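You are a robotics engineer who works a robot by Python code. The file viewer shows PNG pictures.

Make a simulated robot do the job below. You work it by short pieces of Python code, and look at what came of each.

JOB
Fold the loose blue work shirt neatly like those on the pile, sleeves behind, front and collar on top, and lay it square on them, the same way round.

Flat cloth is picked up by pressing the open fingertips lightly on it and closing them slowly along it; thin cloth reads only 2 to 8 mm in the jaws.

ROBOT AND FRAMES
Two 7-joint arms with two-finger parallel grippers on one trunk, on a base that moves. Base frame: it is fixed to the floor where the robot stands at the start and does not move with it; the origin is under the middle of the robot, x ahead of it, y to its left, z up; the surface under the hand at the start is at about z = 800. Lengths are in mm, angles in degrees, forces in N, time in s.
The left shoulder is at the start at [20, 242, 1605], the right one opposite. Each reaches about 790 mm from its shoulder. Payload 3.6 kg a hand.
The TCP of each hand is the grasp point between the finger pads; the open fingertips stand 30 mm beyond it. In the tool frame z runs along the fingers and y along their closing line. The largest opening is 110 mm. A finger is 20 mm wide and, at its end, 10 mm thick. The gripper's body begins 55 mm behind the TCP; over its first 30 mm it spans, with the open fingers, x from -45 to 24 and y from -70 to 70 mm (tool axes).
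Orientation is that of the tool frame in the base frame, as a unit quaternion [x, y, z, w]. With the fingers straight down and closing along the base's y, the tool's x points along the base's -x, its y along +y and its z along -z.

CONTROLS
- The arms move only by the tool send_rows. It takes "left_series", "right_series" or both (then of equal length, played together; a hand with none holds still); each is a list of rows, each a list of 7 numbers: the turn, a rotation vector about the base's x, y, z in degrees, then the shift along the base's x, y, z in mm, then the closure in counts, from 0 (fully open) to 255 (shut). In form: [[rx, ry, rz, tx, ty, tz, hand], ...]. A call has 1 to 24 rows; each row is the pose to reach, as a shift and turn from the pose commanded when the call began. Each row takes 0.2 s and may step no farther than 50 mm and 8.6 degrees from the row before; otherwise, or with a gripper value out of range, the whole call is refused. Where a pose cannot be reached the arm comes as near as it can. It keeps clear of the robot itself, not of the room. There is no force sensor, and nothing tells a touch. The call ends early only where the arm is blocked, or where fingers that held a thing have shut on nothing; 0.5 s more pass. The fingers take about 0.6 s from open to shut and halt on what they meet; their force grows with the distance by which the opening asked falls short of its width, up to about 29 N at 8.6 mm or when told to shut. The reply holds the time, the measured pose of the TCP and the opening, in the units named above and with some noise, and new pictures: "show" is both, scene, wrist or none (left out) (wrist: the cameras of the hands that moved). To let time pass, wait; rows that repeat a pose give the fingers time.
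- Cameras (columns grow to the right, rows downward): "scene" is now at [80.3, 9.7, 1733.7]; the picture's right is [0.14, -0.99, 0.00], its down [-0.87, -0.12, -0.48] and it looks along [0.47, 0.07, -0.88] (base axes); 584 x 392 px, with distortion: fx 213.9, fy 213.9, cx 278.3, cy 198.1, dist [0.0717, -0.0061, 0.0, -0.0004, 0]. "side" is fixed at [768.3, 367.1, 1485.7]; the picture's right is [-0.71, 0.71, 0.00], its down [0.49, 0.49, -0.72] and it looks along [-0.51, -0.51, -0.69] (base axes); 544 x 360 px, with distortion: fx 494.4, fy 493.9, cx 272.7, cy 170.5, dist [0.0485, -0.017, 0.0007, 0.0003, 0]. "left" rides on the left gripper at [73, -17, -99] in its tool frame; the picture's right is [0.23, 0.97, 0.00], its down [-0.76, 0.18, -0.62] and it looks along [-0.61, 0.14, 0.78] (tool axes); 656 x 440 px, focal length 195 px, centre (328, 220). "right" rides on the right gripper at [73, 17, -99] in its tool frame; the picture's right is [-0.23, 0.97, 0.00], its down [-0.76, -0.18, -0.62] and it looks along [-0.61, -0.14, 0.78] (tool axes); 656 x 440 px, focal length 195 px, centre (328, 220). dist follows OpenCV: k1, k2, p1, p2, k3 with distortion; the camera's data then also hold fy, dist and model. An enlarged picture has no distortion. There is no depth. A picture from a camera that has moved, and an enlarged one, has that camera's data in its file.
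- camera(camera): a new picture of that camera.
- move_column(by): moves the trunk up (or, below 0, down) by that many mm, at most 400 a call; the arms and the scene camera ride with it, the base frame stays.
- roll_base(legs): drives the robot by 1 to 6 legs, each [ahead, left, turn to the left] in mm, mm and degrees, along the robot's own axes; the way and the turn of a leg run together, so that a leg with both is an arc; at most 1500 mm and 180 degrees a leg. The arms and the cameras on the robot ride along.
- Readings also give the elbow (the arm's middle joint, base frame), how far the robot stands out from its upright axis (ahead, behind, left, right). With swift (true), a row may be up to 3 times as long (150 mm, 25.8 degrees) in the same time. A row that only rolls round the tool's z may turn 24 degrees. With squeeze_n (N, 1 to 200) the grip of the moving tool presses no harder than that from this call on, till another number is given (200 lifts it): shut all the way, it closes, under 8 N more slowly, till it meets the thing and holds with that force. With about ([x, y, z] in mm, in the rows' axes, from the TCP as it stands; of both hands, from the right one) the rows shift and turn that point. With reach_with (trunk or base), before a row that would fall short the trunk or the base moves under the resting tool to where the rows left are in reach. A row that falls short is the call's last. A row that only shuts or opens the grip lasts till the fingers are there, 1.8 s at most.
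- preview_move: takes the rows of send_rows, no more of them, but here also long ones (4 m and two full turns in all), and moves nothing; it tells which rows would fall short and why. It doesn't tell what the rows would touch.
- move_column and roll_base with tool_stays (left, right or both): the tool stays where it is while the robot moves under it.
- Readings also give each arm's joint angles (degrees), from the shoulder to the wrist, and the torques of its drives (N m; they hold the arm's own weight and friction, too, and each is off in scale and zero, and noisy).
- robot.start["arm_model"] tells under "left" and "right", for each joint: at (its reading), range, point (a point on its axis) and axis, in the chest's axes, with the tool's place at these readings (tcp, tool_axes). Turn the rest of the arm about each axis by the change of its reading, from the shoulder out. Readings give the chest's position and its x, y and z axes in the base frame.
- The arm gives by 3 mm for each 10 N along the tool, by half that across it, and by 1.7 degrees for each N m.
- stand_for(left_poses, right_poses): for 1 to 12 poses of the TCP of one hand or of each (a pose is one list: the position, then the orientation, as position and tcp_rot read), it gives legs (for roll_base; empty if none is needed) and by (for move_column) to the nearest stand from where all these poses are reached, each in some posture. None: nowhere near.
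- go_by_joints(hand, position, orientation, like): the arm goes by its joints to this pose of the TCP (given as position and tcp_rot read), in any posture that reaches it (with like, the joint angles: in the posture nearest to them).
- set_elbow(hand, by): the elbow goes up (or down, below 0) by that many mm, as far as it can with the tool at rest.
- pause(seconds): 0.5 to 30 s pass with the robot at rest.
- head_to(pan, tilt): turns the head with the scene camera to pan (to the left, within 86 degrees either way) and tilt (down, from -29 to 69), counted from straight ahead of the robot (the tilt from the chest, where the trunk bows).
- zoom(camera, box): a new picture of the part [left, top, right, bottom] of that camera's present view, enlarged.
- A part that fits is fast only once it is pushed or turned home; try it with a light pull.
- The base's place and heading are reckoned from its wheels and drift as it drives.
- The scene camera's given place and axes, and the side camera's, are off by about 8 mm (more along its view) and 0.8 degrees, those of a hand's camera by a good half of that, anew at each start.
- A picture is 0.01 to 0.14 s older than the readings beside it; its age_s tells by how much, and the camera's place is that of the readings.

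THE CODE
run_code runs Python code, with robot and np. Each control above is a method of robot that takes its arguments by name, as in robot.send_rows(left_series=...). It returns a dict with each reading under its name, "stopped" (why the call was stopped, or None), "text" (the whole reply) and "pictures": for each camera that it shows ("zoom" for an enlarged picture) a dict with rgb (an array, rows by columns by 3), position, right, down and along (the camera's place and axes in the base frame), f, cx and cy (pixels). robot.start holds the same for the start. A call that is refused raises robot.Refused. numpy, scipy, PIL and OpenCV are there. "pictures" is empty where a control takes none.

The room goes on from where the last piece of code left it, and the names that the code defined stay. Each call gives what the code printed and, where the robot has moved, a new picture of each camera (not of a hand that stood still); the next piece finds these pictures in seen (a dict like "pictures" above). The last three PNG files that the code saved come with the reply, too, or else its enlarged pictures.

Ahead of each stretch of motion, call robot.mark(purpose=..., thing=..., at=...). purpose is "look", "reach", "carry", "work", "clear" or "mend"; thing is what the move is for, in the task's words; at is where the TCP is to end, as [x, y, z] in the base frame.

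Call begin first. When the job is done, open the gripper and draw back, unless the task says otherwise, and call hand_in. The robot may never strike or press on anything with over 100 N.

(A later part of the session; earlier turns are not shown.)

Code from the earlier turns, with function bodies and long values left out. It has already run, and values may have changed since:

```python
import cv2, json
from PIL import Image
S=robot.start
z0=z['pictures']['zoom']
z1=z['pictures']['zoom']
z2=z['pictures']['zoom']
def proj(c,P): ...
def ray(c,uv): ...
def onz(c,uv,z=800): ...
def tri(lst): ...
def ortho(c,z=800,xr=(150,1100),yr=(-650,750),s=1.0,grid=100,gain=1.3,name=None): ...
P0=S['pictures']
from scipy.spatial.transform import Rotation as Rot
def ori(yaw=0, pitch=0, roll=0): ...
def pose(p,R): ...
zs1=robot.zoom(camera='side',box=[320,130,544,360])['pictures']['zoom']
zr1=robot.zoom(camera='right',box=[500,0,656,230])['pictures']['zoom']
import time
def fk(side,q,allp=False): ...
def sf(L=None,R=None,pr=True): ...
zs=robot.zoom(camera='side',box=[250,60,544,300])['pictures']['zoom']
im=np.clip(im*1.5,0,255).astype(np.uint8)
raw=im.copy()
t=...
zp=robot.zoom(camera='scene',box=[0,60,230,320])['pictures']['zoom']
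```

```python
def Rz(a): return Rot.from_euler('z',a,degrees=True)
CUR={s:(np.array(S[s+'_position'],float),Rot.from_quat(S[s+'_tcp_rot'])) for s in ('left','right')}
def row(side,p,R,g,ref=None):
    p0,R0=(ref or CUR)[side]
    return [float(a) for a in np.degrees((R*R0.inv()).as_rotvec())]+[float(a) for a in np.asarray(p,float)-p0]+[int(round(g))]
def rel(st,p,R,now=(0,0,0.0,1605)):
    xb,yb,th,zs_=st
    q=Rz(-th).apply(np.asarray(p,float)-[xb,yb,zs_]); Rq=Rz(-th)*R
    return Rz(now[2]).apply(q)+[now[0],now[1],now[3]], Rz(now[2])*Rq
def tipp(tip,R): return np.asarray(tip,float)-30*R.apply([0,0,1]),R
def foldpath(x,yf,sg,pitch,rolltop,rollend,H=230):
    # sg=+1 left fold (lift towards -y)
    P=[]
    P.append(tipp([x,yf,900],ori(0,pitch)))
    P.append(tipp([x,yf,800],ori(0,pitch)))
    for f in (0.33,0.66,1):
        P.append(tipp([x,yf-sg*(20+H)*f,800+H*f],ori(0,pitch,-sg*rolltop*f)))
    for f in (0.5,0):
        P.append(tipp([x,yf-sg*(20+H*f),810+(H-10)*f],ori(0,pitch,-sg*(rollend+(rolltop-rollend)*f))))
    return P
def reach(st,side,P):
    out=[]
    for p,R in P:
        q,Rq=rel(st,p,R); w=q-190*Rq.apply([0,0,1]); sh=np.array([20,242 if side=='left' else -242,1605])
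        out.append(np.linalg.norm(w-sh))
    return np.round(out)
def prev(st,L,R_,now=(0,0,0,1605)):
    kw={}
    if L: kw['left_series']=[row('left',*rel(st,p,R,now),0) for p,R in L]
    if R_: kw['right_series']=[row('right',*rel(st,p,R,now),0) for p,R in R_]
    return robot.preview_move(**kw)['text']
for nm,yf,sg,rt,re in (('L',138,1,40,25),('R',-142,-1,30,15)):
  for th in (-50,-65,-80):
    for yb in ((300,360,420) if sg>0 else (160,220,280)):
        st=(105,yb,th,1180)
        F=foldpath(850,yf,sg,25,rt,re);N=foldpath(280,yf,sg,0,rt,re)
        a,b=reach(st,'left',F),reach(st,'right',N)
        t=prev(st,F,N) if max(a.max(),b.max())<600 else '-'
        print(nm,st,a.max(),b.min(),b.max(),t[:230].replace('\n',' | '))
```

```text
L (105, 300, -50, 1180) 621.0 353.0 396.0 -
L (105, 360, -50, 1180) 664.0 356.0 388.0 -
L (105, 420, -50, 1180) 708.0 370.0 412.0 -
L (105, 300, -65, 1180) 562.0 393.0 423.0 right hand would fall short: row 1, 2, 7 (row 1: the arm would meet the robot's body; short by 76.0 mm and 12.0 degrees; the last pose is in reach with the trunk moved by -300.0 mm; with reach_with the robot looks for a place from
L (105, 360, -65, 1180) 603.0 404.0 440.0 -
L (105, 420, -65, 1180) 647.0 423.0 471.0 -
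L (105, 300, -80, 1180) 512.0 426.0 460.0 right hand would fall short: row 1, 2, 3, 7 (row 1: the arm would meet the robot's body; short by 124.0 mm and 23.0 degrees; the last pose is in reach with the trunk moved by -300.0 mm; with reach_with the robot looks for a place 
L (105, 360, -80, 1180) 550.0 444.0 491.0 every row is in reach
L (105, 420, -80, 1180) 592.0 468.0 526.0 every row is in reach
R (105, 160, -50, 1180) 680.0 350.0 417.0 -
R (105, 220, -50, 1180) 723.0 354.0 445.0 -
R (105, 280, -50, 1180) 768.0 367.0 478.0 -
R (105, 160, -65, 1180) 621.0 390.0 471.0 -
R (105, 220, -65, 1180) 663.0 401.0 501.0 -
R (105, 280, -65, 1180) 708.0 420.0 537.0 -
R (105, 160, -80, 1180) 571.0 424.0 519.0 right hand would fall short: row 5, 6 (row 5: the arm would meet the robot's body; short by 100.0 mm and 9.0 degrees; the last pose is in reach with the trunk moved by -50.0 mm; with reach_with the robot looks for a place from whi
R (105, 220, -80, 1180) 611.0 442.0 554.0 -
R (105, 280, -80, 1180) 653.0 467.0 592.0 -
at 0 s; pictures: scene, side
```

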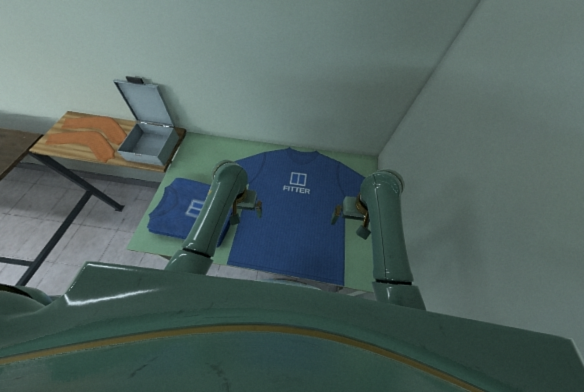

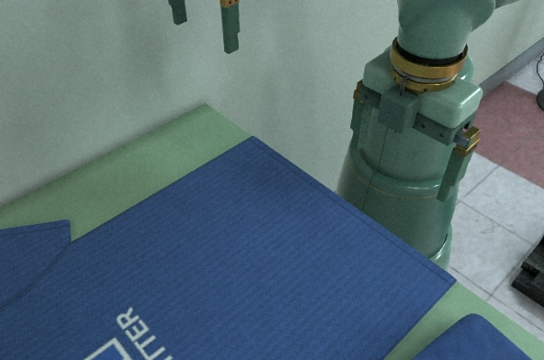

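```python
res=[]
for nm,yf,sg,rt,re,ybs in (('L',138,1,35,25,(360,390,420)),('R',-142,-1,45,10,(150,180,210,240))):
  for th in (-80,-90,-100):
    for pf in (10,22):
     for zs_ in (1130,1200):
      out=[]
      for yb in ybs:
        st=(105,yb,th,zs_)
        F=foldpath(850,yf,sg,pf,rt,re);N=foldpath(280,yf,sg,0,rt,re)
        a,b=reach(st,'left',F),reach(st,'right',N)
        t=prev(st,F,N) if max(a.max(),b.max())<600 else '-'
        t='OK' if t.startswith('every') else t[:75].replace('hand would fall short:','').replace('the arm','')
        out.append(f"{yb}:{a.max():.0f}/{b.max():.0f} {t}")
      print(nm,th,pf,zs_,' || '.join(out))
```

```text
L -80 10 1130 360:599/505 OK || 390:618/523 - || 420:638/541 -
L -80 10 1200 360:594/499 OK || 390:613/516 - || 420:633/535 -
L -80 22 1130 360:569/505 OK || 390:589/523 OK || 420:611/541 -
L -80 22 1200 360:565/499 OK || 390:586/516 OK || 420:607/535 -
L -90 10 1130 360:574/535 OK || 390:592/554 OK || 420:610/574 -
L -90 10 1200 360:569/529 OK || 390:587/548 OK || 420:605/568 -
L -90 22 1130 360:542/535 OK || 390:561/554 OK || 420:581/574 OK
L -90 22 1200 360:538/529 OK || 390:557/548 OK || 420:577/568 OK
L -100 10 1130 360:557/562 right  row 1, 2, 3, 4, 5, 6, 7 (row 1: joint 2 at its || 390:573/582 right  row 1, 2, 3, 4, 5, 6, 7 (row 1: joint 2 at its || 420:590/603 -
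L -100 10 1200 360:552/556 right  row 1, 2, 3, 4, 5, 6, 7 (row 1: joint 2 at its || 390:568/576 right  row 1, 2, 3, 4, 5, 6, 7 (row 1: joint 2 at its || 420:585/598 right  row 1, 2, 3, 4, 5, 6, 7 (row 1: joint 2 at its
L -100 22 1130 360:523/562 right  row 1, 2, 3, 4, 5, 6, 7 (row 1: joint 2 at its || 390:540/582 right  row 1, 2, 3, 4, 5, 6, 7 (row 1: joint 2 at its || 420:559/603 -
L -100 22 1200 360:519/556 right  row 1, 2, 3, 4, 5, 6, 7 (row 1: joint 2 at its || 390:536/576 right  row 1, 2, 3, 4, 5, 6, 7 (row 1: joint 2 at its || 420:555/598 right  row 1, 2, 3, 4, 5, 6, 7 (row 1: joint 2 at its
R -80 10 1130 150:581/490 right  row 4, 5, 6 (row 4:  would meet the rob || 180:599/506 right  row 5, 6 (row 5:  would meet the robot' || 210:617/523 - || 240:637/542 -
R -80 10 1200 150:598/510 right  row 5, 6 (row 5:  would meet the robot' || 180:615/525 - || 210:633/541 - || 240:652/559 -
R -80 22 1130 150:548/490 right  row 4, 5, 6 (row 4:  would meet the rob || 180:566/506 right  row 5, 6 (row 5:  would meet the robot' || 210:586/523 OK || 240:606/542 -
R -80 22 1200 150:567/510 right  row 5, 6 (row 5:  would meet the robot' || 180:585/525 right  row 5, 6 (row 5:  would meet the robot' || 210:604/541 - || 240:624/559 -
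R -90 10 1130 150:558/518 right  row 4, 5, 6 (row 4:  would meet the rob || 180:574/536 right  row 5, 6 (row 5:  would meet the robot' || 210:591/554 right  row 5 (row 5:  would meet the robot's b || 240:610/574 -
R -90 10 1200 150:575/537 right  row 5, 6 (row 5:  would meet the robot' || 180:591/554 right  row 5, 6 (row 5:  would meet the robot' || 210:608/571 - || 240:626/590 -
R -90 22 1130 150:523/518 right  row 4, 5, 6 (row 4:  would meet the rob || 180:540/536 right  row 5, 6 (row 5:  would meet the robot' || 210:558/554 right  row 5 (row 5:  would meet the robot's b || 240:578/574 right  row 7 (row 7: joint 2 at its end (1 is at the 
R -90 22 1200 150:543/537 right  row 5, 6 (row 5:  would meet the robot' || 180:560/554 right  row 5, 6 (row 5:  would meet the robot' || 210:577/571 right  row 5 (row 5:  would meet the robot's b || 240:596/590 right  row 2, 7 (row 2: joint 2 at its end (1 is at t
R -100 10 1130 150:544/543 right  row 1, 2, 3, 4, 5, 6, 7 (row 1: joint 2 at its || 180:558/562 right  row 1, 2, 3, 4, 5, 6, 7 (row 1: joint 2 at its || 210:574/582 right  row 1, 2, 3, 4, 5, 6, 7 (row 1: joint 2 at its || 240:590/602 -
R -100 10 1200 150:562/561 right  row 1, 2, 3, 4, 5, 6, 7 (row 1: joint 2 at its || 180:575/579 right  row 1, 2, 3, 4, 5, 6, 7 (row 1: joint 2 at its || 210:591/598 right  row 1, 2, 3, 4, 5, 6, 7 (row 1: joint 2 at its || 240:607/618 -
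R -100 22 1130 150:507/543 right  row 1, 2, 3, 4, 5, 6, 7 (row 1: joint 2 at its || 180:523/562 right  row 1, 2, 3, 4, 5, 6, 7 (row 1: joint 2 at its || 210:539/582 right  row 1, 2, 3, 4, 5, 6, 7 (row 1: joint 2 at its || 240:557/602 -
R -100 22 1200 150:528/561 right  row 1, 2, 3, 4, 5, 6, 7 (row 1: joint 2 at its || 180:543/579 right  row 1, 2, 3, 4, 5, 6, 7 (row 1: joint 2 at its || 210:559/598 right  row 1, 2, 3, 4, 5, 6, 7 (row 1: joint 2 at its || 240:576/618 -
at 0 s; pictures: scene, side
```

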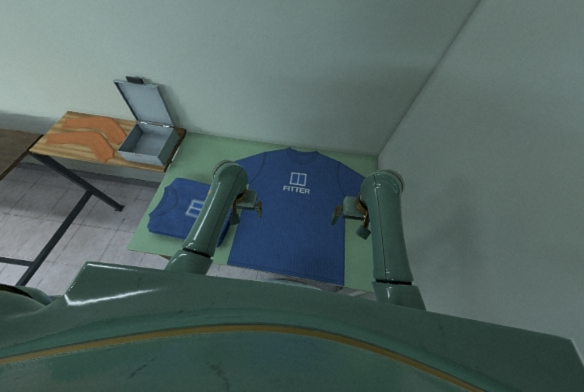

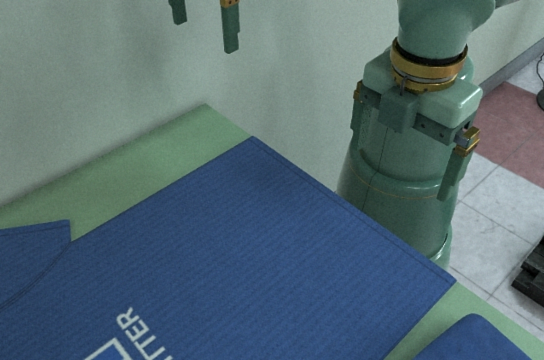

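```python
import itertools
t0=time.time()
for th,pf,zs_ in itertools.product((-70,-78,-85),(25,33),(1080,1130,1180)):
      out=[]
      for yb in (200,225,250,275):
        st=(105,yb,th,zs_)
        F=foldpath(840,-142,-1,pf,40,5);N=foldpath(285,-142,-1,0,40,5)
        a,b=reach(st,'left',F),reach(st,'right',N)
        t=prev(st,F,N) if max(a.max(),b.max())<598 else '-'
        t='OK' if t.startswith('every') else t[:85].replace('hand would fall short:','').replace('the arm','')
        out.append(f"{yb}:{a.max():.0f}/{b.max():.0f} {t}")
      print(th,pf,zs_,' || '.join(out))
print(time.time()-t0)
```

```text
-70 25 1080 200:581/471 OK || 225:599/484 - || 250:617/498 - || 275:636/513 -
-70 25 1130 200:590/480 OK || 225:608/493 - || 250:626/507 - || 275:644/522 -
-70 25 1180 200:603/494 - || 225:620/506 - || 250:638/520 - || 275:656/534 -
-70 33 1080 200:565/471 OK || 225:583/484 OK || 250:602/498 - || 275:621/513 -
-70 33 1130 200:575/480 OK || 225:593/493 OK || 250:612/507 - || 275:631/522 -
-70 33 1180 200:590/494 right  row 5 (row 5:  would meet the robot's body; short || 225:608/506 - || 250:625/520 - || 275:644/534 -
-78 25 1080 200:554/498 right  row 5 (row 5:  would meet the other arm; short by || 225:571/512 OK || 250:588/527 OK || 275:607/542 -
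-78 25 1130 200:563/506 right  row 5 (row 5:  would meet the robot's body; short || 225:580/520 OK || 250:597/535 OK || 275:615/550 -
-78 25 1180 200:577/519 right  row 5 (row 5:  would meet the robot's body; short || 225:593/533 OK || 250:610/547 - || 275:628/562 -
-78 33 1080 200:537/498 right  row 5 (row 5:  would meet the other arm; short by || 225:554/512 OK || 250:573/527 OK || 275:591/542 right  row 5 (row 5: joint 5 at its end (1 is at the shoulder);
-78 33 1130 200:548/506 right  row 5 (row 5:  would meet the robot's body; short || 225:565/520 OK || 250:583/535 OK || 275:601/550 -
-78 33 1180 200:563/519 right  row 5 (row 5:  would meet the robot's body; short || 225:580/533 OK || 250:598/547 - || 275:615/562 -
-85 25 1080 200:533/520 right  row 5 (row 5:  would meet the other arm; short by || 225:549/535 OK || 250:566/550 right  row 5 (row 5: joint 5 at its end (1 is at the shoulder); || 275:584/566 right  row 5, 6 (row 5: joint 5 at its end (1 is at the shoulde
-85 25 1130 200:542/528 right  row 5 (row 5:  would meet the robot's body; short || 225:559/542 OK || 250:575/558 OK || 275:593/574 OK
-85 25 1180 200:557/540 right  row 5, 6 (row 5:  would meet the robot's body; sh || 225:572/555 right  row 5 (row 5:  would meet the robot's body; short || 250:589/570 OK || 275:606/585 -
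-85 33 1080 200:515/520 right  row 5 (row 5:  would meet the other arm; short by || 225:532/535 OK || 250:550/550 right  row 5 (row 5: joint 5 at its end (1 is at the shoulder); || 275:568/566 right  row 5, 6 (row 5: joint 5 at its end (1 is at the shoulde
-85 33 1130 200:527/528 right  row 5 (row 5:  would meet the robot's body; short || 225:543/542 OK || 250:561/558 OK || 275:579/574 OK
-85 33 1180 200:543/540 right  row 5, 6 (row 5:  would meet the robot's body; sh || 225:559/555 right  row 5 (row 5:  would meet the robot's body; short || 250:576/570 OK || 275:593/585 OK
13.559736490249634
at 0 s; pictures: scene, side
```

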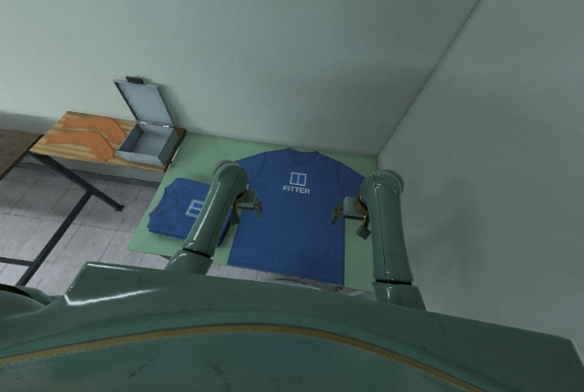

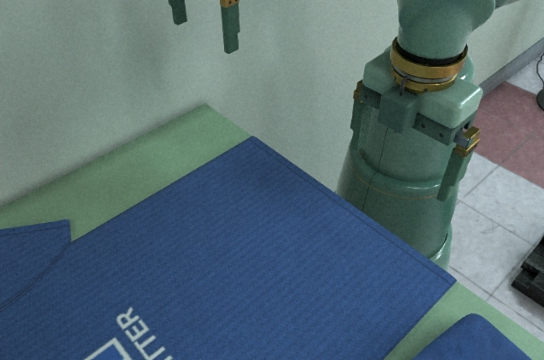

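```python
for yy in (100,300):
  for zl in (450,400,350,300,250,200):
    for xl in (850,920):
        print(yy,zl,xl,end=' ');sf(L=[pose([xl,yy,828],ori(0,0))],R=[pose([-150,yy-50,zl],ori(-90,0))])
# front stands, both hands
for x in (600,650,700,750):
    print('front',x,end=' ');sf(L=[pose([x,240,828],ori(0,0))],R=[pose([x,-240,828],ori(0,0))])
```

```text
100 450 850 [[75.0, 225.0, 0.0], [0.0, 0.0, -60.0]] -500.0
100 450 920 [[150.0, 150.0, 0.0], [0.0, 0.0, -90.0]] -400.0
100 400 850 [[75.0, 225.0, 0.0], [0.0, 0.0, -60.0]] -500.0
100 400 920 None None
100 350 850 [[75.0, 225.0, 0.0], [0.0, 0.0, -60.0]] -500.0
100 350 920 None None
100 300 850 None None
100 300 920 None None
100 250 850 None None
100 250 920 None None
100 200 850 None None
100 200 920 None None
300 450 850 [[75.0, 375.0, 0.0], [0.0, 0.0, -60.0]] -500.0
300 450 920 [[150.0, 300.0, 0.0], [0.0, 0.0, -90.0]] -400.0
300 400 850 [[75.0, 375.0, 0.0], [0.0, 0.0, -90.0]] -500.0
300 400 920 None None
300 350 850 [[75.0, 375.0, 0.0], [0.0, 0.0, -90.0]] -500.0
300 350 920 None None
300 300 850 None None
300 300 920 None None
300 250 850 None None
300 250 920 None None
300 200 850 None None
300 200 920 None None
front 600 [] -600.0
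front 650 [[75.0, 0.0, 0.0]] -500.0
front 700 [[150.0, 0.0, 0.0]] -400.0
front 750 [[150.0, 0.0, 0.0]] -400.0
at 0 s; pictures: scene, side
```

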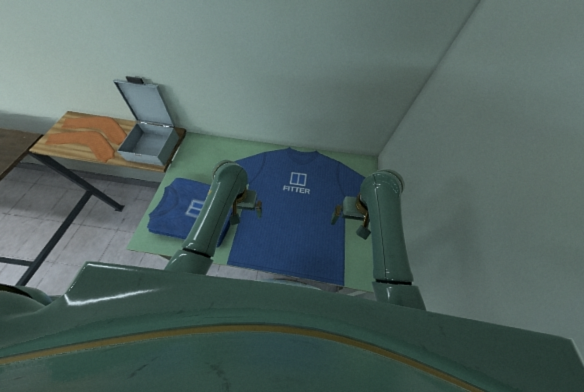

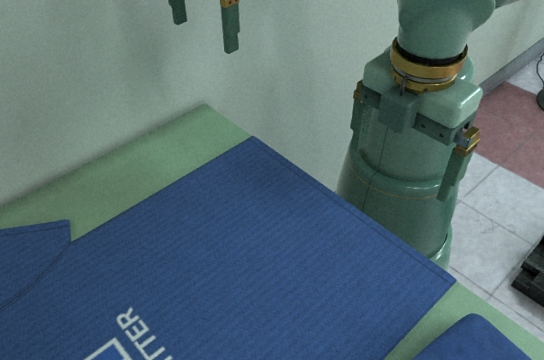

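```python
for nm,a,b in (('tip far',(193,108),(368,345)),('tip near',(133,212),(474,245)),('logo far',(296,155),(288,295)),('logo near',(268,211),(336,240)),('corner near',(128,262),(515,193))):
    p,e=tri([(z1,a),(z2,b)]);print(nm,p.round(),e)
p,e=tri([(zr1,(484,322)),(z2,(106,312))]);print('far fold corner',p.round(),e)
p,e=tri([(zs1,(403,285)),(z2,(225,63))]);print('near fold corner',p.round(),e)
ortho(z1,z=852,xr=(260,700),yr=(220,720),s=2,grid=50,name='o1.png',gain=1.5)
ortho(z2,z=852,xr=(260,700),yr=(220,720),s=2,grid=50,name='o2.png',gain=1.5)
ortho(z0,z=802,xr=(200,980),yr=(-450,450),s=1.3,grid=50,name='o3.png',gain=1.5)
```

```text
tip far [543. 606. 864.] [7.3, 7.3]
tip near [407. 641. 838.] [3.9, 3.9]
logo far [491. 455. 876.] [6.1, 6.1]
logo near [426. 476. 856.] [6.9, 6.9]
corner near [347. 616. 846.] [5.7, 5.7]
far fold corner [576. 277. 854.] [6.2, 6.2]
near fold corner [314. 301. 854.] [7.9, 7.9]
at 0 s; pictures: o1.png, o2.png, o3.png
```

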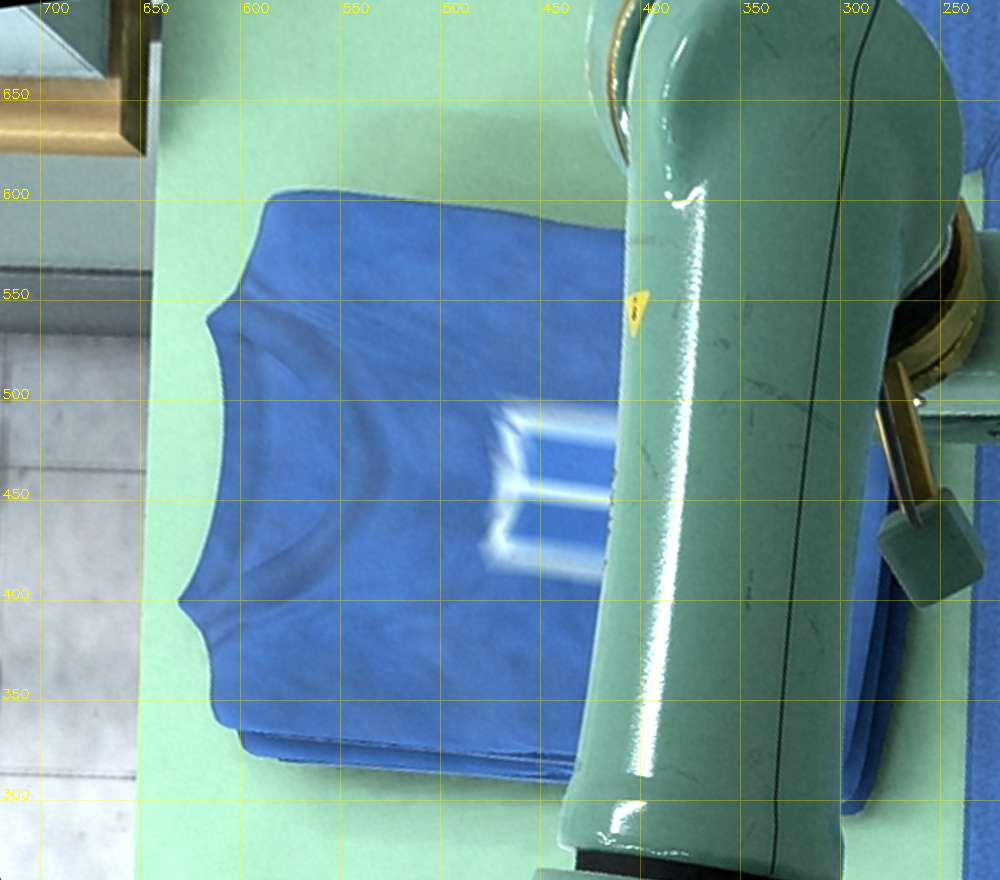

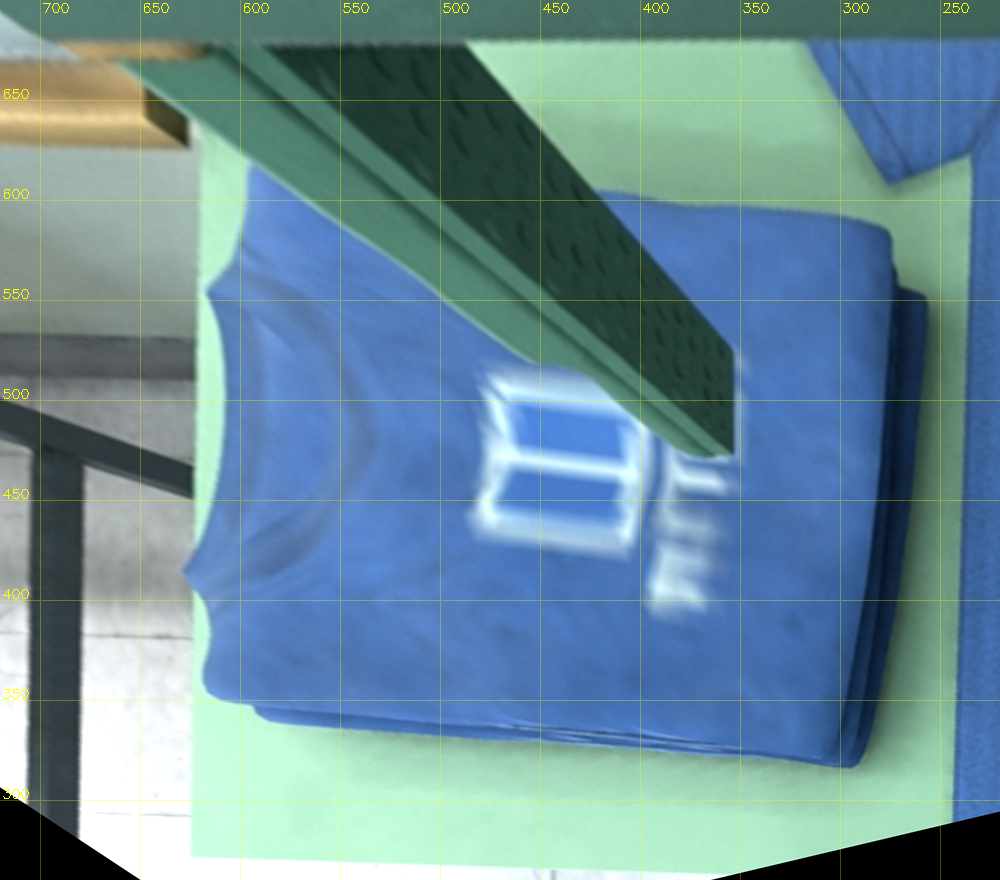

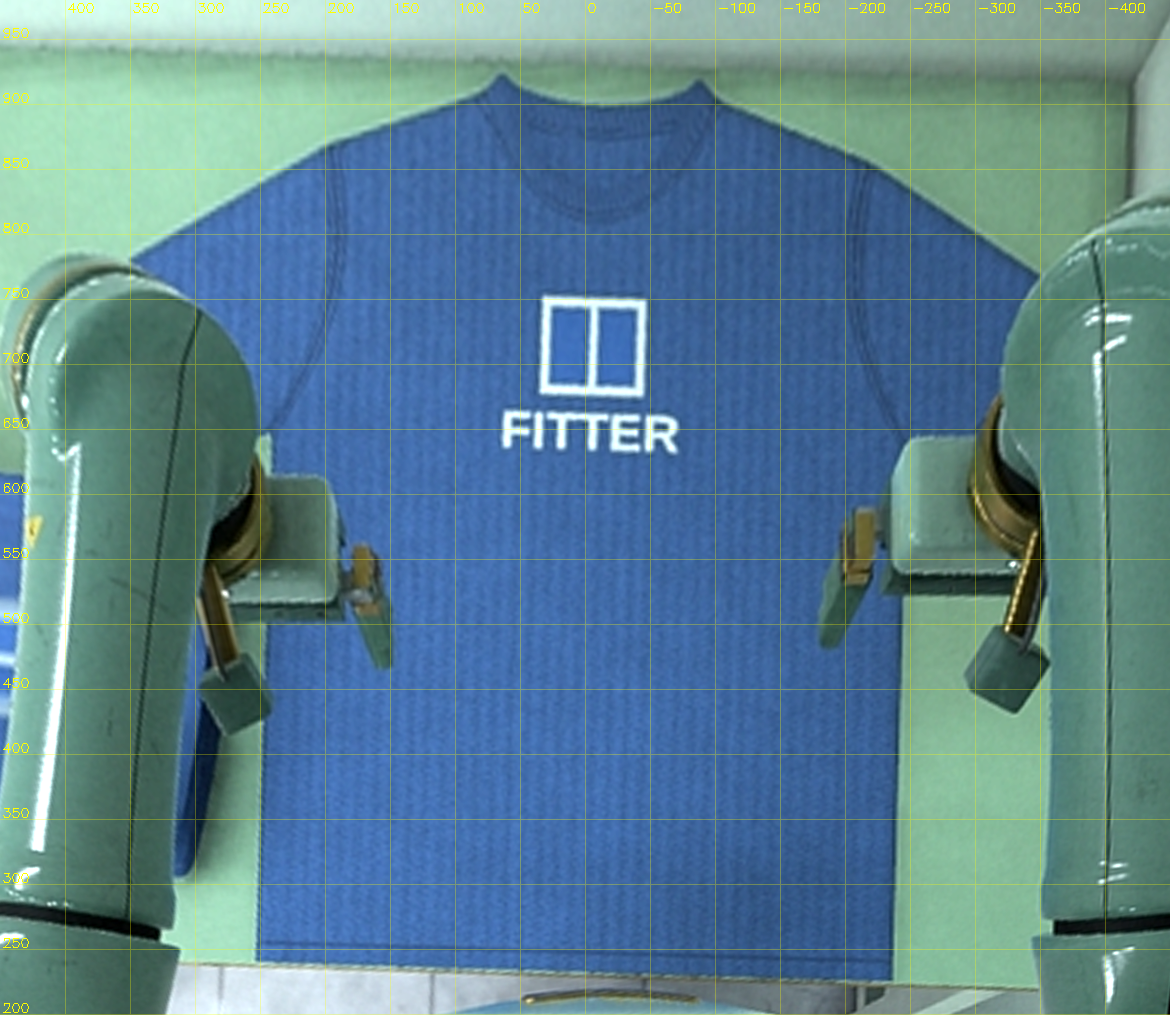

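```python
def leg_to(r,x,y,th):
    x0,y0,t0=r['robot x, y, heading']
    d=Rz(-t0).apply([x-x0,y-y0,0])[:2]; a=np.radians(th-t0)
    if abs(a)>1e-3:
        V=np.array([[np.sin(a)/a,-(1-np.cos(a))/a],[(1-np.cos(a))/a,np.sin(a)/a]]); d=np.linalg.solve(V,d)
    return [float(d[0]),float(d[1]),float(th-t0)]
def sync(r):
    global LAST
    LAST=r
    for s in ('left','right'): CUR[s]=(np.array(r[s+'_position'],float),Rot.from_quat(r[s+'_tcp_rot']))
def show(r):
    print('stopped:',r['stopped'],'t',r['time'],'base',r['robot x, y, heading'],'chest',r['chest position'])
    for s in ('left','right'):
        print(s,r[s+'_position'],r[s+'_tcp_rot'],'open',r[s+'_opening'],'elbow',r[s+'_elbow'],'\n   q',r[s+'_joint angles'],'tau',r[s+'_joint torques'])
lg=leg_to(S,85,245,-84);print(lg)
robot.mark(purpose='reach',thing='loose blue work shirt, right fold line',at=[275,-132,830])
r=robot.roll_base(legs=[lg]);sync(r);show(r);print(r['text'][:200],r['stands out'])
r=robot.head_to(pan=62,tilt=58);sync(r)
```

```text
[-108.80208985333088, 264.37029092653785, -84.5]
stopped: None t 4.9 base [98.4, 251.1, -86.3] chest [96.5, 247.8, 1605.4]
left [299.7, -114.0, 1109.0] [0.683, 0.73, -0.004, 0.001] open 109.8 elbow [323.2, 177.0, 1300.1] 
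   q [7.0, -3.0, -7.8, 88.4, 37.5, -117.1, 47.4] tau [7.46, -2.65, -0.37, 9.2, 0.01, -0.06, 0.01]
right [-64.7, -131.3, 1140.9] [0.684, 0.73, 0.0, -0.002] open 109.8 elbow [-133.1, 148.0, 1299.2] 
   q [6.9, -0.1, -10.2, 95.4, 46.8, -128.2, 56.1] tau [8.26, -1.88, 1.0, 6.04, 0.08, -0.08, -0.06]
time: 4.9
left_position: [299.7, -114.0, 1109.0]
left_tcp_rot: [0.683, 0.73, -0.004, 0.001]
left_opening: 109.8
left_joint angles: [7.0, -3.0, -7.8, 88.4, 37.5, -117.1, 47.4]
left_joint torques: [7.46 [430.0, 300.0, 300.0, 300.0]
at 6 s; pictures: scene, right, left, side
```

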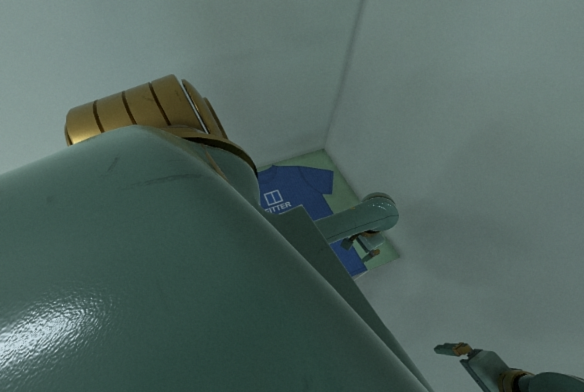

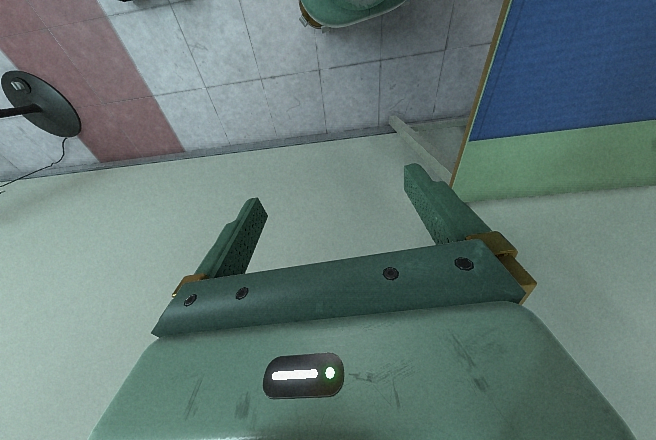

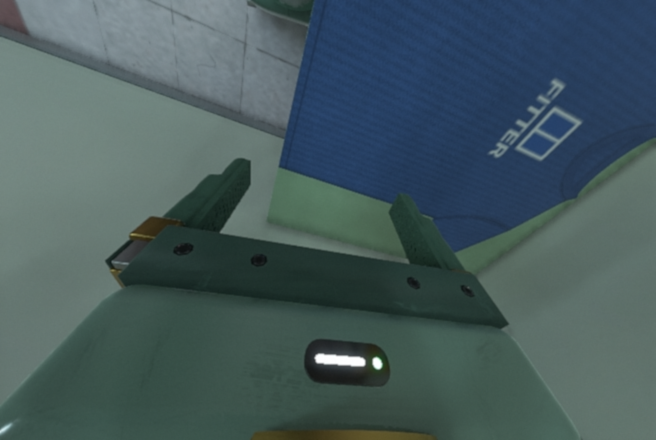

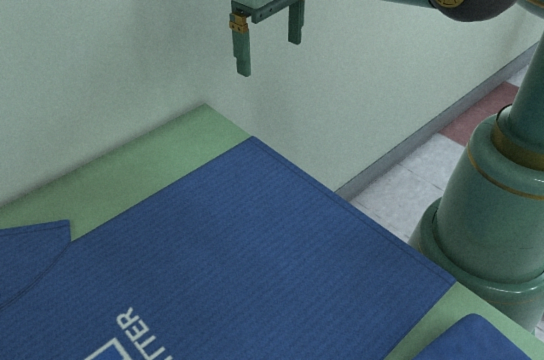

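```python
P1=dict(seen)
ortho(P1['left'],z=802,xr=(200,980),yr=(-450,300),s=1.2,grid=50,name='o1.png',gain=1.4)
ortho(P1['right'],z=802,xr=(200,980),yr=(-450,300),s=1.2,grid=50,name='o2.png',gain=1.4)
ortho(P1['scene'],z=802,xr=(200,980),yr=(-450,300),s=1.2,grid=50,name='o3.png',gain=1.4)
```

```text
at 6 s; pictures: o1.png, o2.png, o3.png
```

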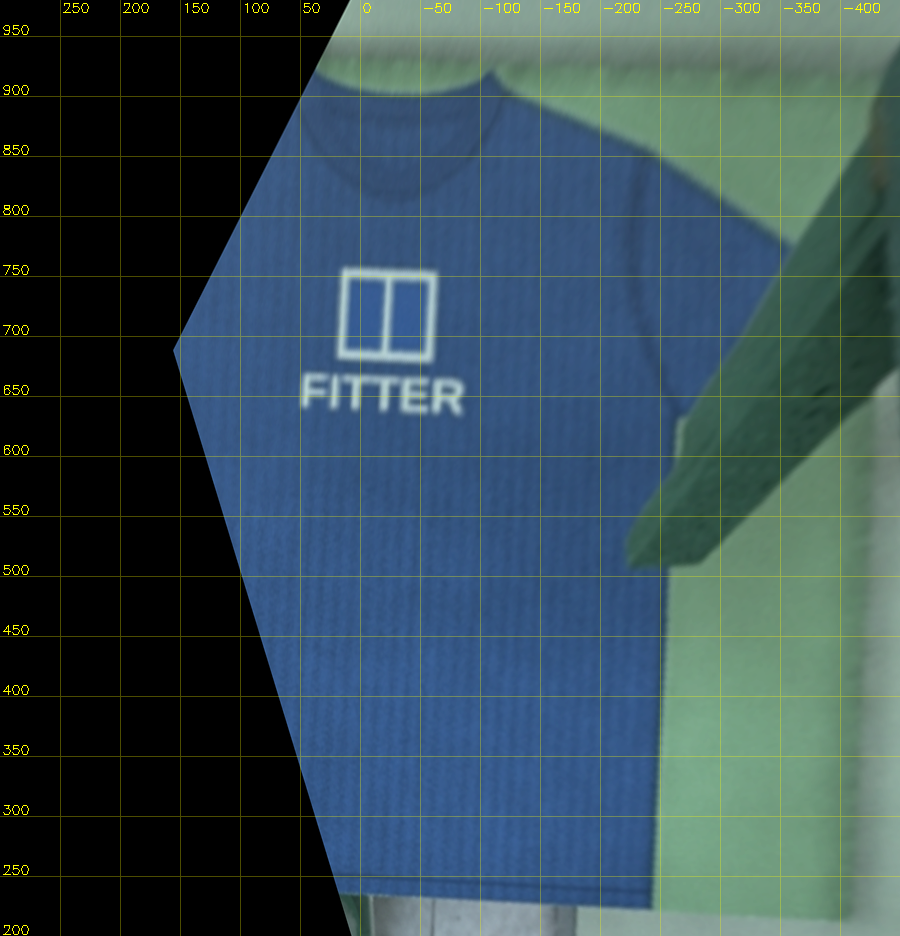

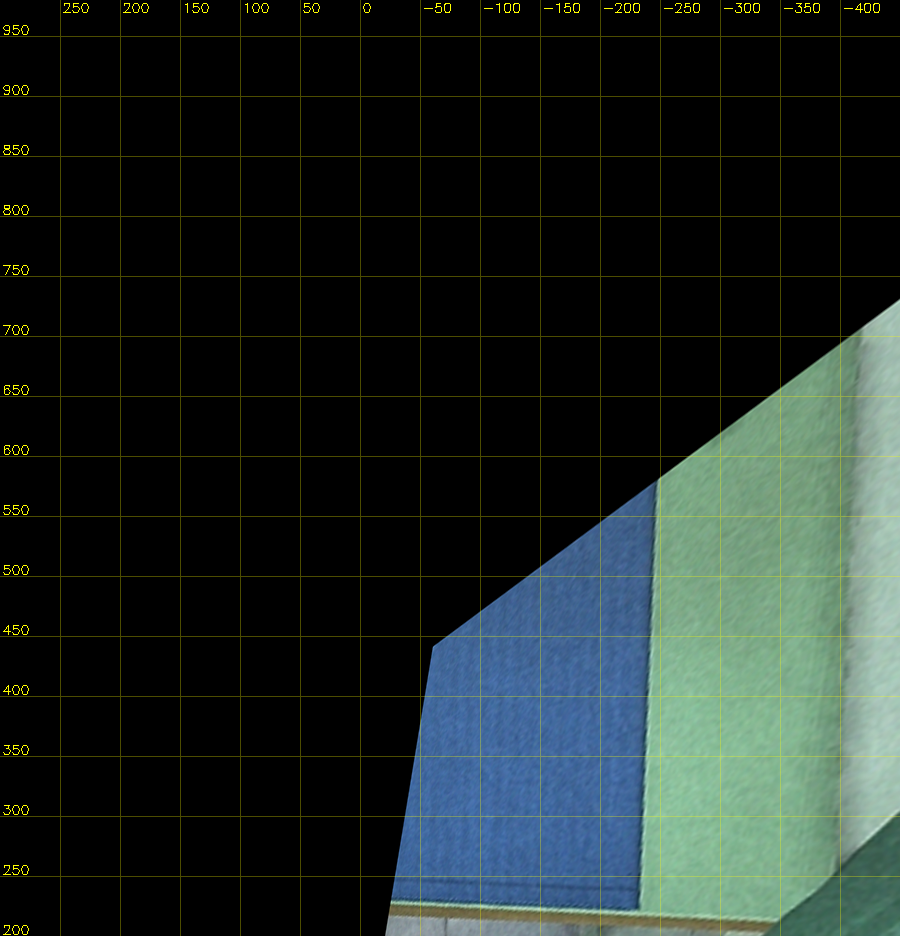

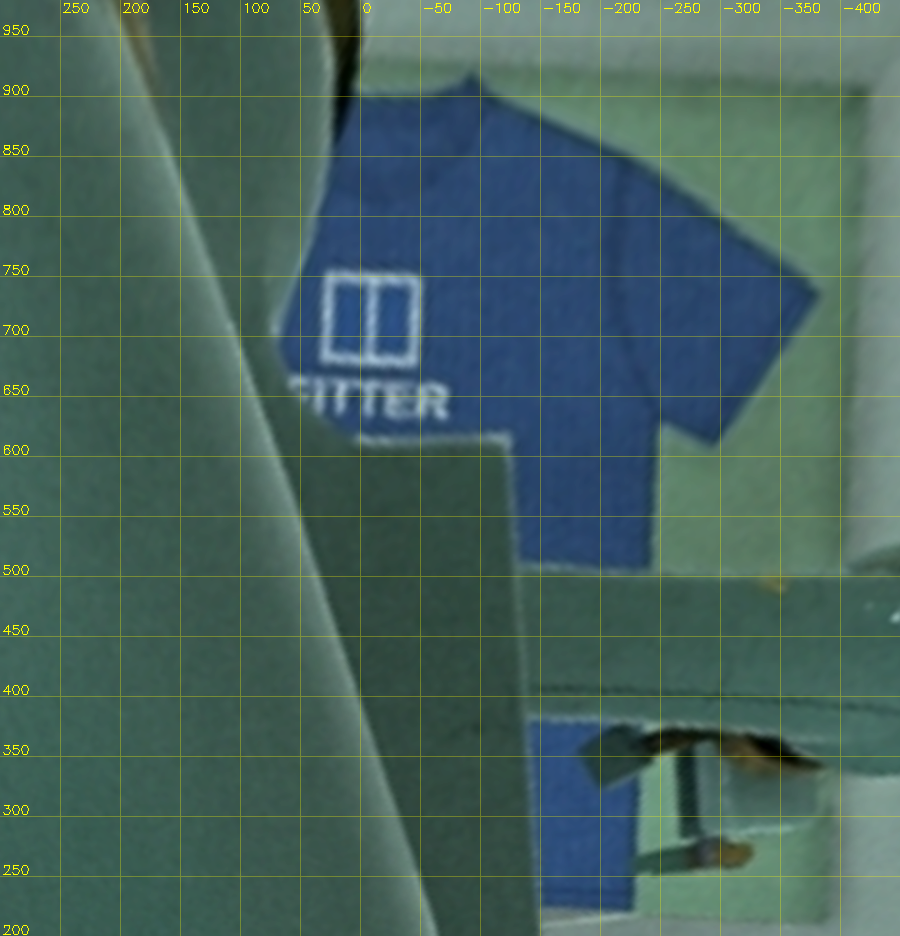

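```python
r=robot.move_column(by=-150);sync(r);show(r)
r=robot.move_column(by=-250,tool_stays='both');sync(r);show(r)
zs=robot.zoom(camera='side',box=[340,60,544,340])['pictures']['zoom']
```

```text
stopped: None t 8.9 base [98.3, 251.1, -86.3] chest [96.6, 244.3, 1455.7]
left [300.2, -113.5, 959.2] [0.683, 0.731, -0.004, 0.001] open 109.8 elbow [323.0, 176.9, 1149.1] 
   q [6.9, -3.1, -7.7, 89.2, 37.4, -117.3, 47.3] tau [7.73, -1.5, -0.51, 8.99, -0.06, 0.02, -0.02]
right [-64.7, -130.9, 991.7] [0.684, 0.73, 0.0, -0.002] open 109.8 elbow [-133.1, 147.9, 1147.8] 
   q [6.7, -0.3, -10.0, 96.4, 46.8, -128.7, 56.3] tau [8.13, -1.13, 0.61, 6.0, -0.02, 0.02, -0.1]
stopped: None t 9.9 base [98.3, 251.1, -86.3] chest [96.7, 243.7, 1442.6]
left [300.2, -113.4, 959.3] [0.683, 0.73, -0.004, 0.001] open 109.8 elbow [317.1, 177.1, 1136.0] 
   q [6.8, -4.1, -6.7, 92.0, 38.4, -121.2, 48.4] tau [7.6, -1.64, -0.54, 8.87, 0.01, 0.0, -0.01]
right [-64.8, -131.2, 991.3] [0.684, 0.73, 0.0, -0.002] open 109.8 elbow [-125.9, 148.0, 1135.8] 
   q [6.8, -1.7, -8.7, 98.7, 48.0, -133.0, 57.5] tau [7.97, -1.26, 0.57, 5.72, 0.04, 0.02, -0.09]
at 10 s; pictures: scene, right, left, side, 222_zoom.png
```

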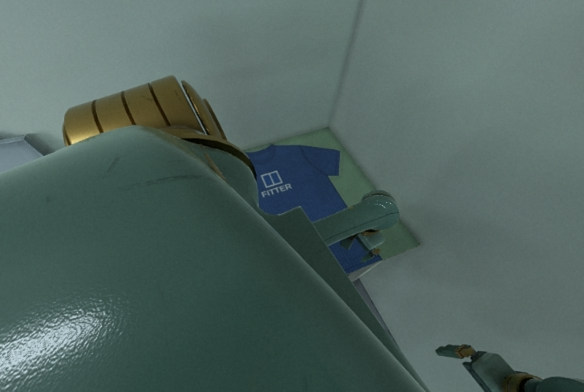

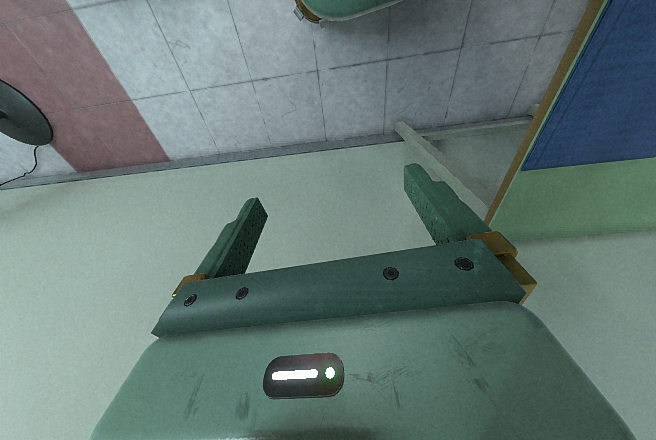

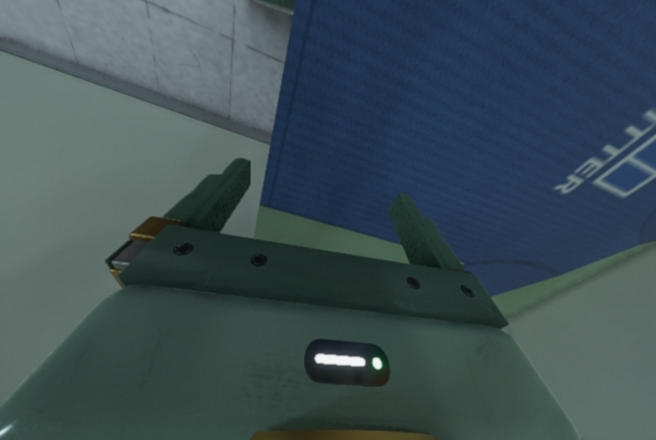

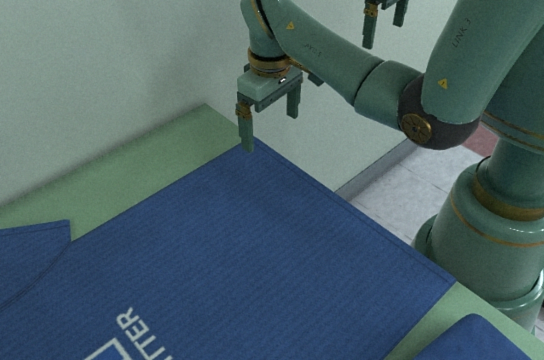

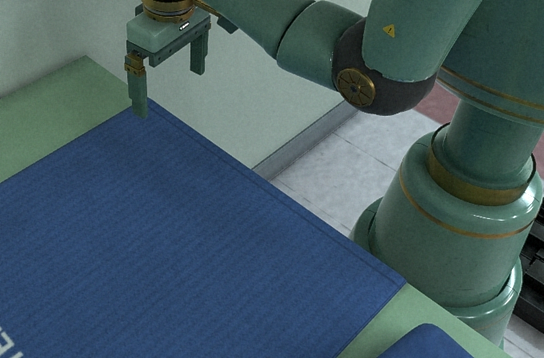

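```python
print(r['text'])
P2=dict(seen)
for uv in ((442,75),(452,100),(480,122),(520,130),(455,125),(440,150),(400,180)):
    o,d=ray(zs,uv); oo=o[:2]-np.array([98,248]); t=-(oo@d[:2])/(d[:2]@d[:2]); p=o+t*d; print('sil',uv,p.round(),np.linalg.norm(p[:2]-[98,248]).round())
```

```text
time: 9.9
left_position: [300.2, -113.4, 959.3]
left_tcp_rot: [0.683, 0.73, -0.004, 0.001]
left_opening: 109.8
left_joint angles: [6.8, -4.1, -6.7, 92.0, 38.4, -121.2, 48.4]
left_joint torques: [7.6, -1.64, -0.54, 8.87, 0.01, 0.0, -0.01]
left_elbow: [317.1, 177.1, 1136.0]
left hand out of reach, approached as far as the arm can: row 1
right_position: [-64.8, -131.2, 991.3]
right_tcp_rot: [0.684, 0.73, 0.0, -0.002]
right_opening: 109.8
right_joint angles: [6.8, -1.7, -8.7, 98.7, 48.0, -133.0, 57.5]
right_joint torques: [7.97, -1.26, 0.57, 5.72, 0.04, 0.02, -0.09]
right_elbow: [-125.9, 148.0, 1135.8]
trunk travel left (down, up): [-554.0, 209.0]
robot x, y, heading: [98.3, 251.1, -86.3]
stands out: [430.0, 300.0, 300.0, 300.0]
chest position: [96.7, 243.7, 1442.6]
chest axes: [[0.0648, -0.9978, -0.0138], [0.9979, 0.0649, 0.0], [0.0009, -0.0138, 0.9999]]
head pan, tilt: [62.0, 58.1]
sil (442, 75) [ 121.  171. 1023.] 81.0
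sil (452, 100) [114. 190. 991.] 60.0
sil (480, 122) [103. 227. 972.] 22.0
sil (520, 130) [ 95. 269. 981.] 21.0
sil (455, 125) [109. 203. 956.] 46.0
sil (440, 150) [111. 198. 910.] 51.0
sil (400, 180) [123. 167. 839.] 85.0
at 10 s; pictures: none, as the robot has not moved
```

```python
from scipy.spatial.transform import Slerp
from scipy.interpolate import PchipInterpolator
GRIP={'left':0,'right':0}
def cnt(w): return int(round(255*(1-w/110.)))
def plan(W,v=40,wv=7,ease=True,nmin=1):
    # W: {side:[(p,R,g),...]} equal lengths; returns dense absolute poses
    sides=list(W); K=len(W[sides[0]])
    A={s:[(CUR[s][0],CUR[s][1],GRIP[s])]+list(W[s]) for s in sides}
    seg=[max(max(np.linalg.norm(np.array(A[s][k+1][0],float)-A[s][k][0])/v,np.degrees((A[s][k+1][1]*A[s][k][1].inv()).magnitude())/wv) for s in sides) for k in range(K)]
    T=np.concatenate([[0],np.cumsum(np.maximum(seg,1e-3))])
    n=max(nmin,int(np.ceil(T[-1]*(1.2 if ease else 1))))
    while True:
        u=np.arange(1,n+1)/n
        if ease:
            vv=np.minimum(1,np.minimum(np.arange(1,n+1),np.arange(n,0,-1))/2.5); u=np.cumsum(vv)/vv.sum()
        t=np.clip(u*T[-1],0,T[-1]); out={};ok=True
        for s in sides:
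            Pp=PchipInterpolator(T,np.array([a[0] for a in A[s]],float))(t)
            Rr=Slerp(T,Rot.concatenate([a[1] for a in A[s]]))(t)
            G=np.interp(t,T,[a[2] for a in A[s]])
            out[s]=[(Pp[i],Rr[i],G[i]) for i in range(n)]
            pp=np.vstack([CUR[s][0],Pp]); rr=Rot.concatenate([CUR[s][1],Rr])
            if np.linalg.norm(np.diff(pp,axis=0),axis=1).max()>48 or np.degrees((rr[1:]*rr[:-1].inv()).magnitude()).max()>8.3: ok=False
        if ok: return out
        n+=1
def pv(D):
    n=len(next(iter(D.values()))); idx=np.unique(np.round(np.linspace(0,n-1,min(n,24))).astype(int))
    t=robot.preview_move(**{s+'_series':[row(s,*D[s][i]) for i in idx] for s in D})['text']
    return n,t
def run(D,**kw):
    global LAST
    n=len(next(iter(D.values()))); nc=int(np.ceil(n/24)); b=np.round(np.linspace(0,n,nc+1)).astype(int)
    for i0,i1 in zip(b[:-1],b[1:]):
        r=robot.send_rows(**{s+'_series':[row(s,*D[s][i]) for i in range(i0,i1)] for s in D},**kw); LAST=r
        extra=[l for l in r['text'].split('\n') if not any(l.startswith(k) for k in r)]
        if extra: print('NOTE',extra)
        bad=bool(r['stopped']) or any('reach' in l or 'short' in l for l in extra)
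        for s in D:
            GRIP[s]=int(round(D[s][i1-1][2]))
            CUR[s]=(np.array(D[s][i1-1][0],float),D[s][i1-1][1])
        if bad:
            print('STOP',r['stopped']); sync(r); return r
    return r
def T_(tip,R,g): return (*tipp(tip,R),g)
RF=ori(-2,25);RN=ori(-2,0)
dz=1442.6-1145
W={'left':[T_([600,-150,1050],ori(-45,12),cnt(80)),T_([845,-158,880+dz],RF,cnt(50))],
   'right':[T_([100,-135,1060],ori(-45,0),cnt(80)),T_([272,-130,880+dz],RN,cnt(50))]}
D=plan(W);print(pv(D))
```

```text
(18, 'every row is in reach')
at 10 s; pictures: scene, side
```

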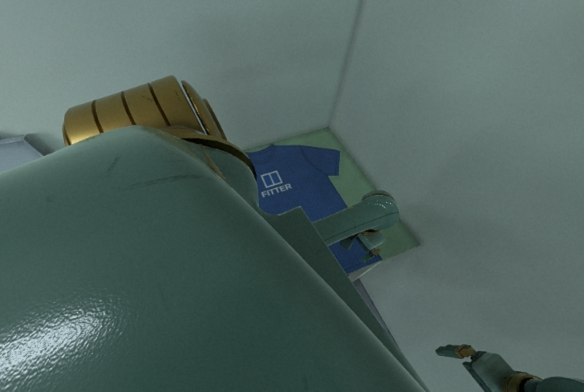

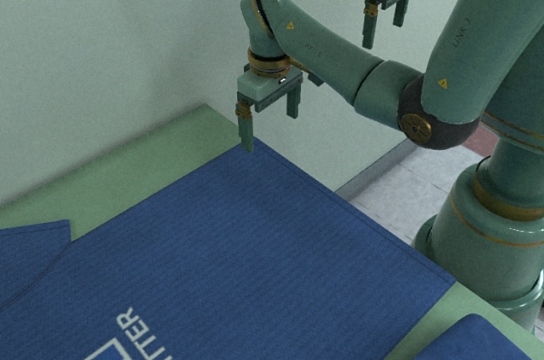

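```python
r=run(D);show(r)
P3={k:robot.camera(camera=k)['pictures'][k] for k in ('left','right')}
r=robot.move_column(by=-240);sync(r);show(r);print(r['chest axes'],r['stands out'])
zs=robot.zoom(camera='side',box=[340,60,544,340])['pictures']['zoom']
```

```text
stopped: None t 14.9 base [98.3, 251.1, -86.3] chest [97.4, 243.3, 1440.9]
left [832.3, -157.6, 1205.3] [0.017, 0.976, 0.004, 0.216] open 49.0 elbow [553.1, 45.1, 1320.1] 
   q [54.1, 38.2, 19.2, 45.6, 22.5, -108.9, 76.3] tau [11.92, 9.24, 0.02, 9.52, -0.34, 0.0, 0.04]
right [271.9, -129.1, 1207.4] [0.017, 1.0, -0.003, -0.001] open 51.7 elbow [-1.9, -53.0, 1341.0] 
   q [68.3, -18.3, -69.4, 65.9, 106.2, -131.9, 39.9] tau [12.8, -4.12, 6.34, 3.32, 0.09, -0.07, -0.04]
stopped: None t 18.5 base [98.3, 251.1, -86.3] chest [99.7, 200.1, 1200.7]
left [831.5, -158.4, 965.2] [0.018, 0.976, 0.003, 0.217] open 49.0 elbow [514.9, -15.9, 1046.1] 
   q [59.2, 26.7, 45.6, 62.4, 1.4, -111.4, 60.2] tau [10.85, 9.72, -2.02, 8.34, -0.24, 0.16, 0.08]
right [272.6, -129.9, 967.9] [0.018, 1.0, 0.0, 0.002] open 51.7 elbow [-18.1, -120.1, 1156.1] 
   q [89.3, -14.1, -88.6, 76.3, 117.4, -111.3, 42.0] tau [12.02, -1.86, 8.12, 0.51, -0.01, -0.05, -0.09]
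[[0.0643, -0.9887, -0.1353], [0.9979, 0.0649, -0.0003], [0.0091, -0.135, 0.9908]] [510.0, 300.0, 730.0, 310.0]
at 19 s; pictures: scene, right, left, side, 230_zoom.png
```

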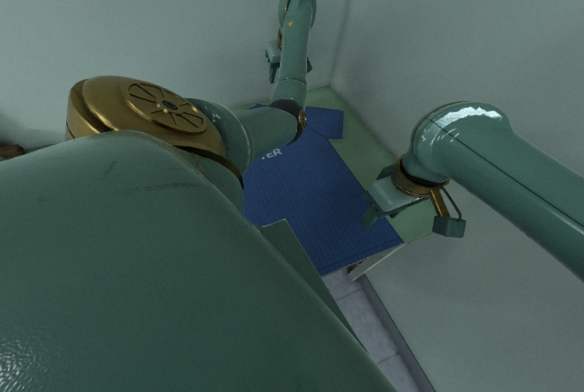

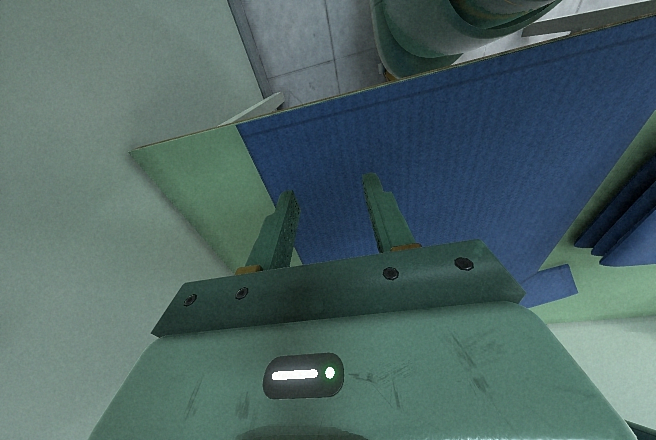

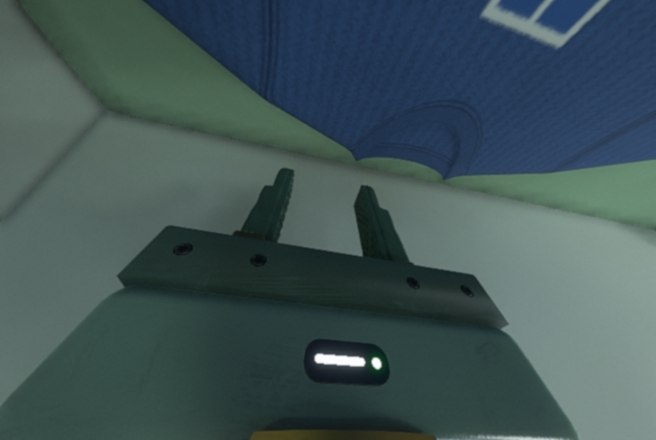

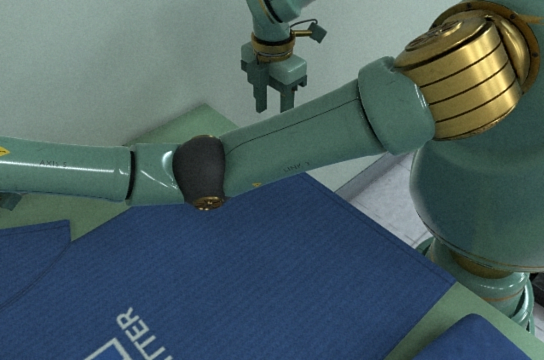

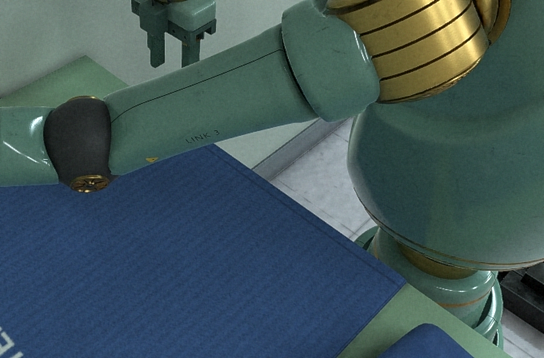

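```python
P4=dict(seen)
ortho(P4['left'],z=802,xr=(650,980),yr=(-400,120),s=2,grid=50,name='o1.png',gain=1.4)
ortho(P3['left'],z=802,xr=(650,980),yr=(-400,120),s=2,grid=50,name='o2.png',gain=1.4)
ortho(P4['right'],z=802,xr=(180,520),yr=(-350,300),s=1.8,grid=50,name='o3.png',gain=1.4)
for back in (0,30,60,90):
    F=[(p-[0,back,0],R) for p,R in foldpath(845,-158,-1,25,40,5)];N=[(p-[0,back,0],R) for p,R in foldpath(272,-130,-1,0,40,5)]
    print(back,robot.preview_move(left_series=[row('left',p,R,0) for p,R in F],right_series=[row('right',p,R,0) for p,R in N])['text'][:400])
```

```text
0 right hand would fall short: row 5 (row 5: the arm would meet the robot's body; short by 15.0 mm and 2.0 degrees; another posture of the arm reaches the last pose; with reach_with the robot looks for a place from which the rows are in reach)
30 every row is in reach
60 left hand would fall short: row 2, 7 (row 2: the arm is stretched; short by 40.0 mm and 0.0 degrees; the last pose is in reach with the trunk moved by -150.0 mm; with reach_with the robot looks for a place from which the rows are in reach)
90 left hand would fall short: row 1, 2, 3, 7 (row 1: the arm is stretched; short by 13.0 mm and 0.0 degrees; the last pose is in reach with the trunk moved by -150.0 mm; with reach_with the robot looks for a place from which the rows are in reach)
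right hand would fall short: row 2 (row 2: joint 2 at its end (1 is at the shoulder); short by 5.0 mm and 0.0 degrees; another posture of the arm reaches
at 19 s; pictures: scene, side, o1.png, o2.png, o3.png
```

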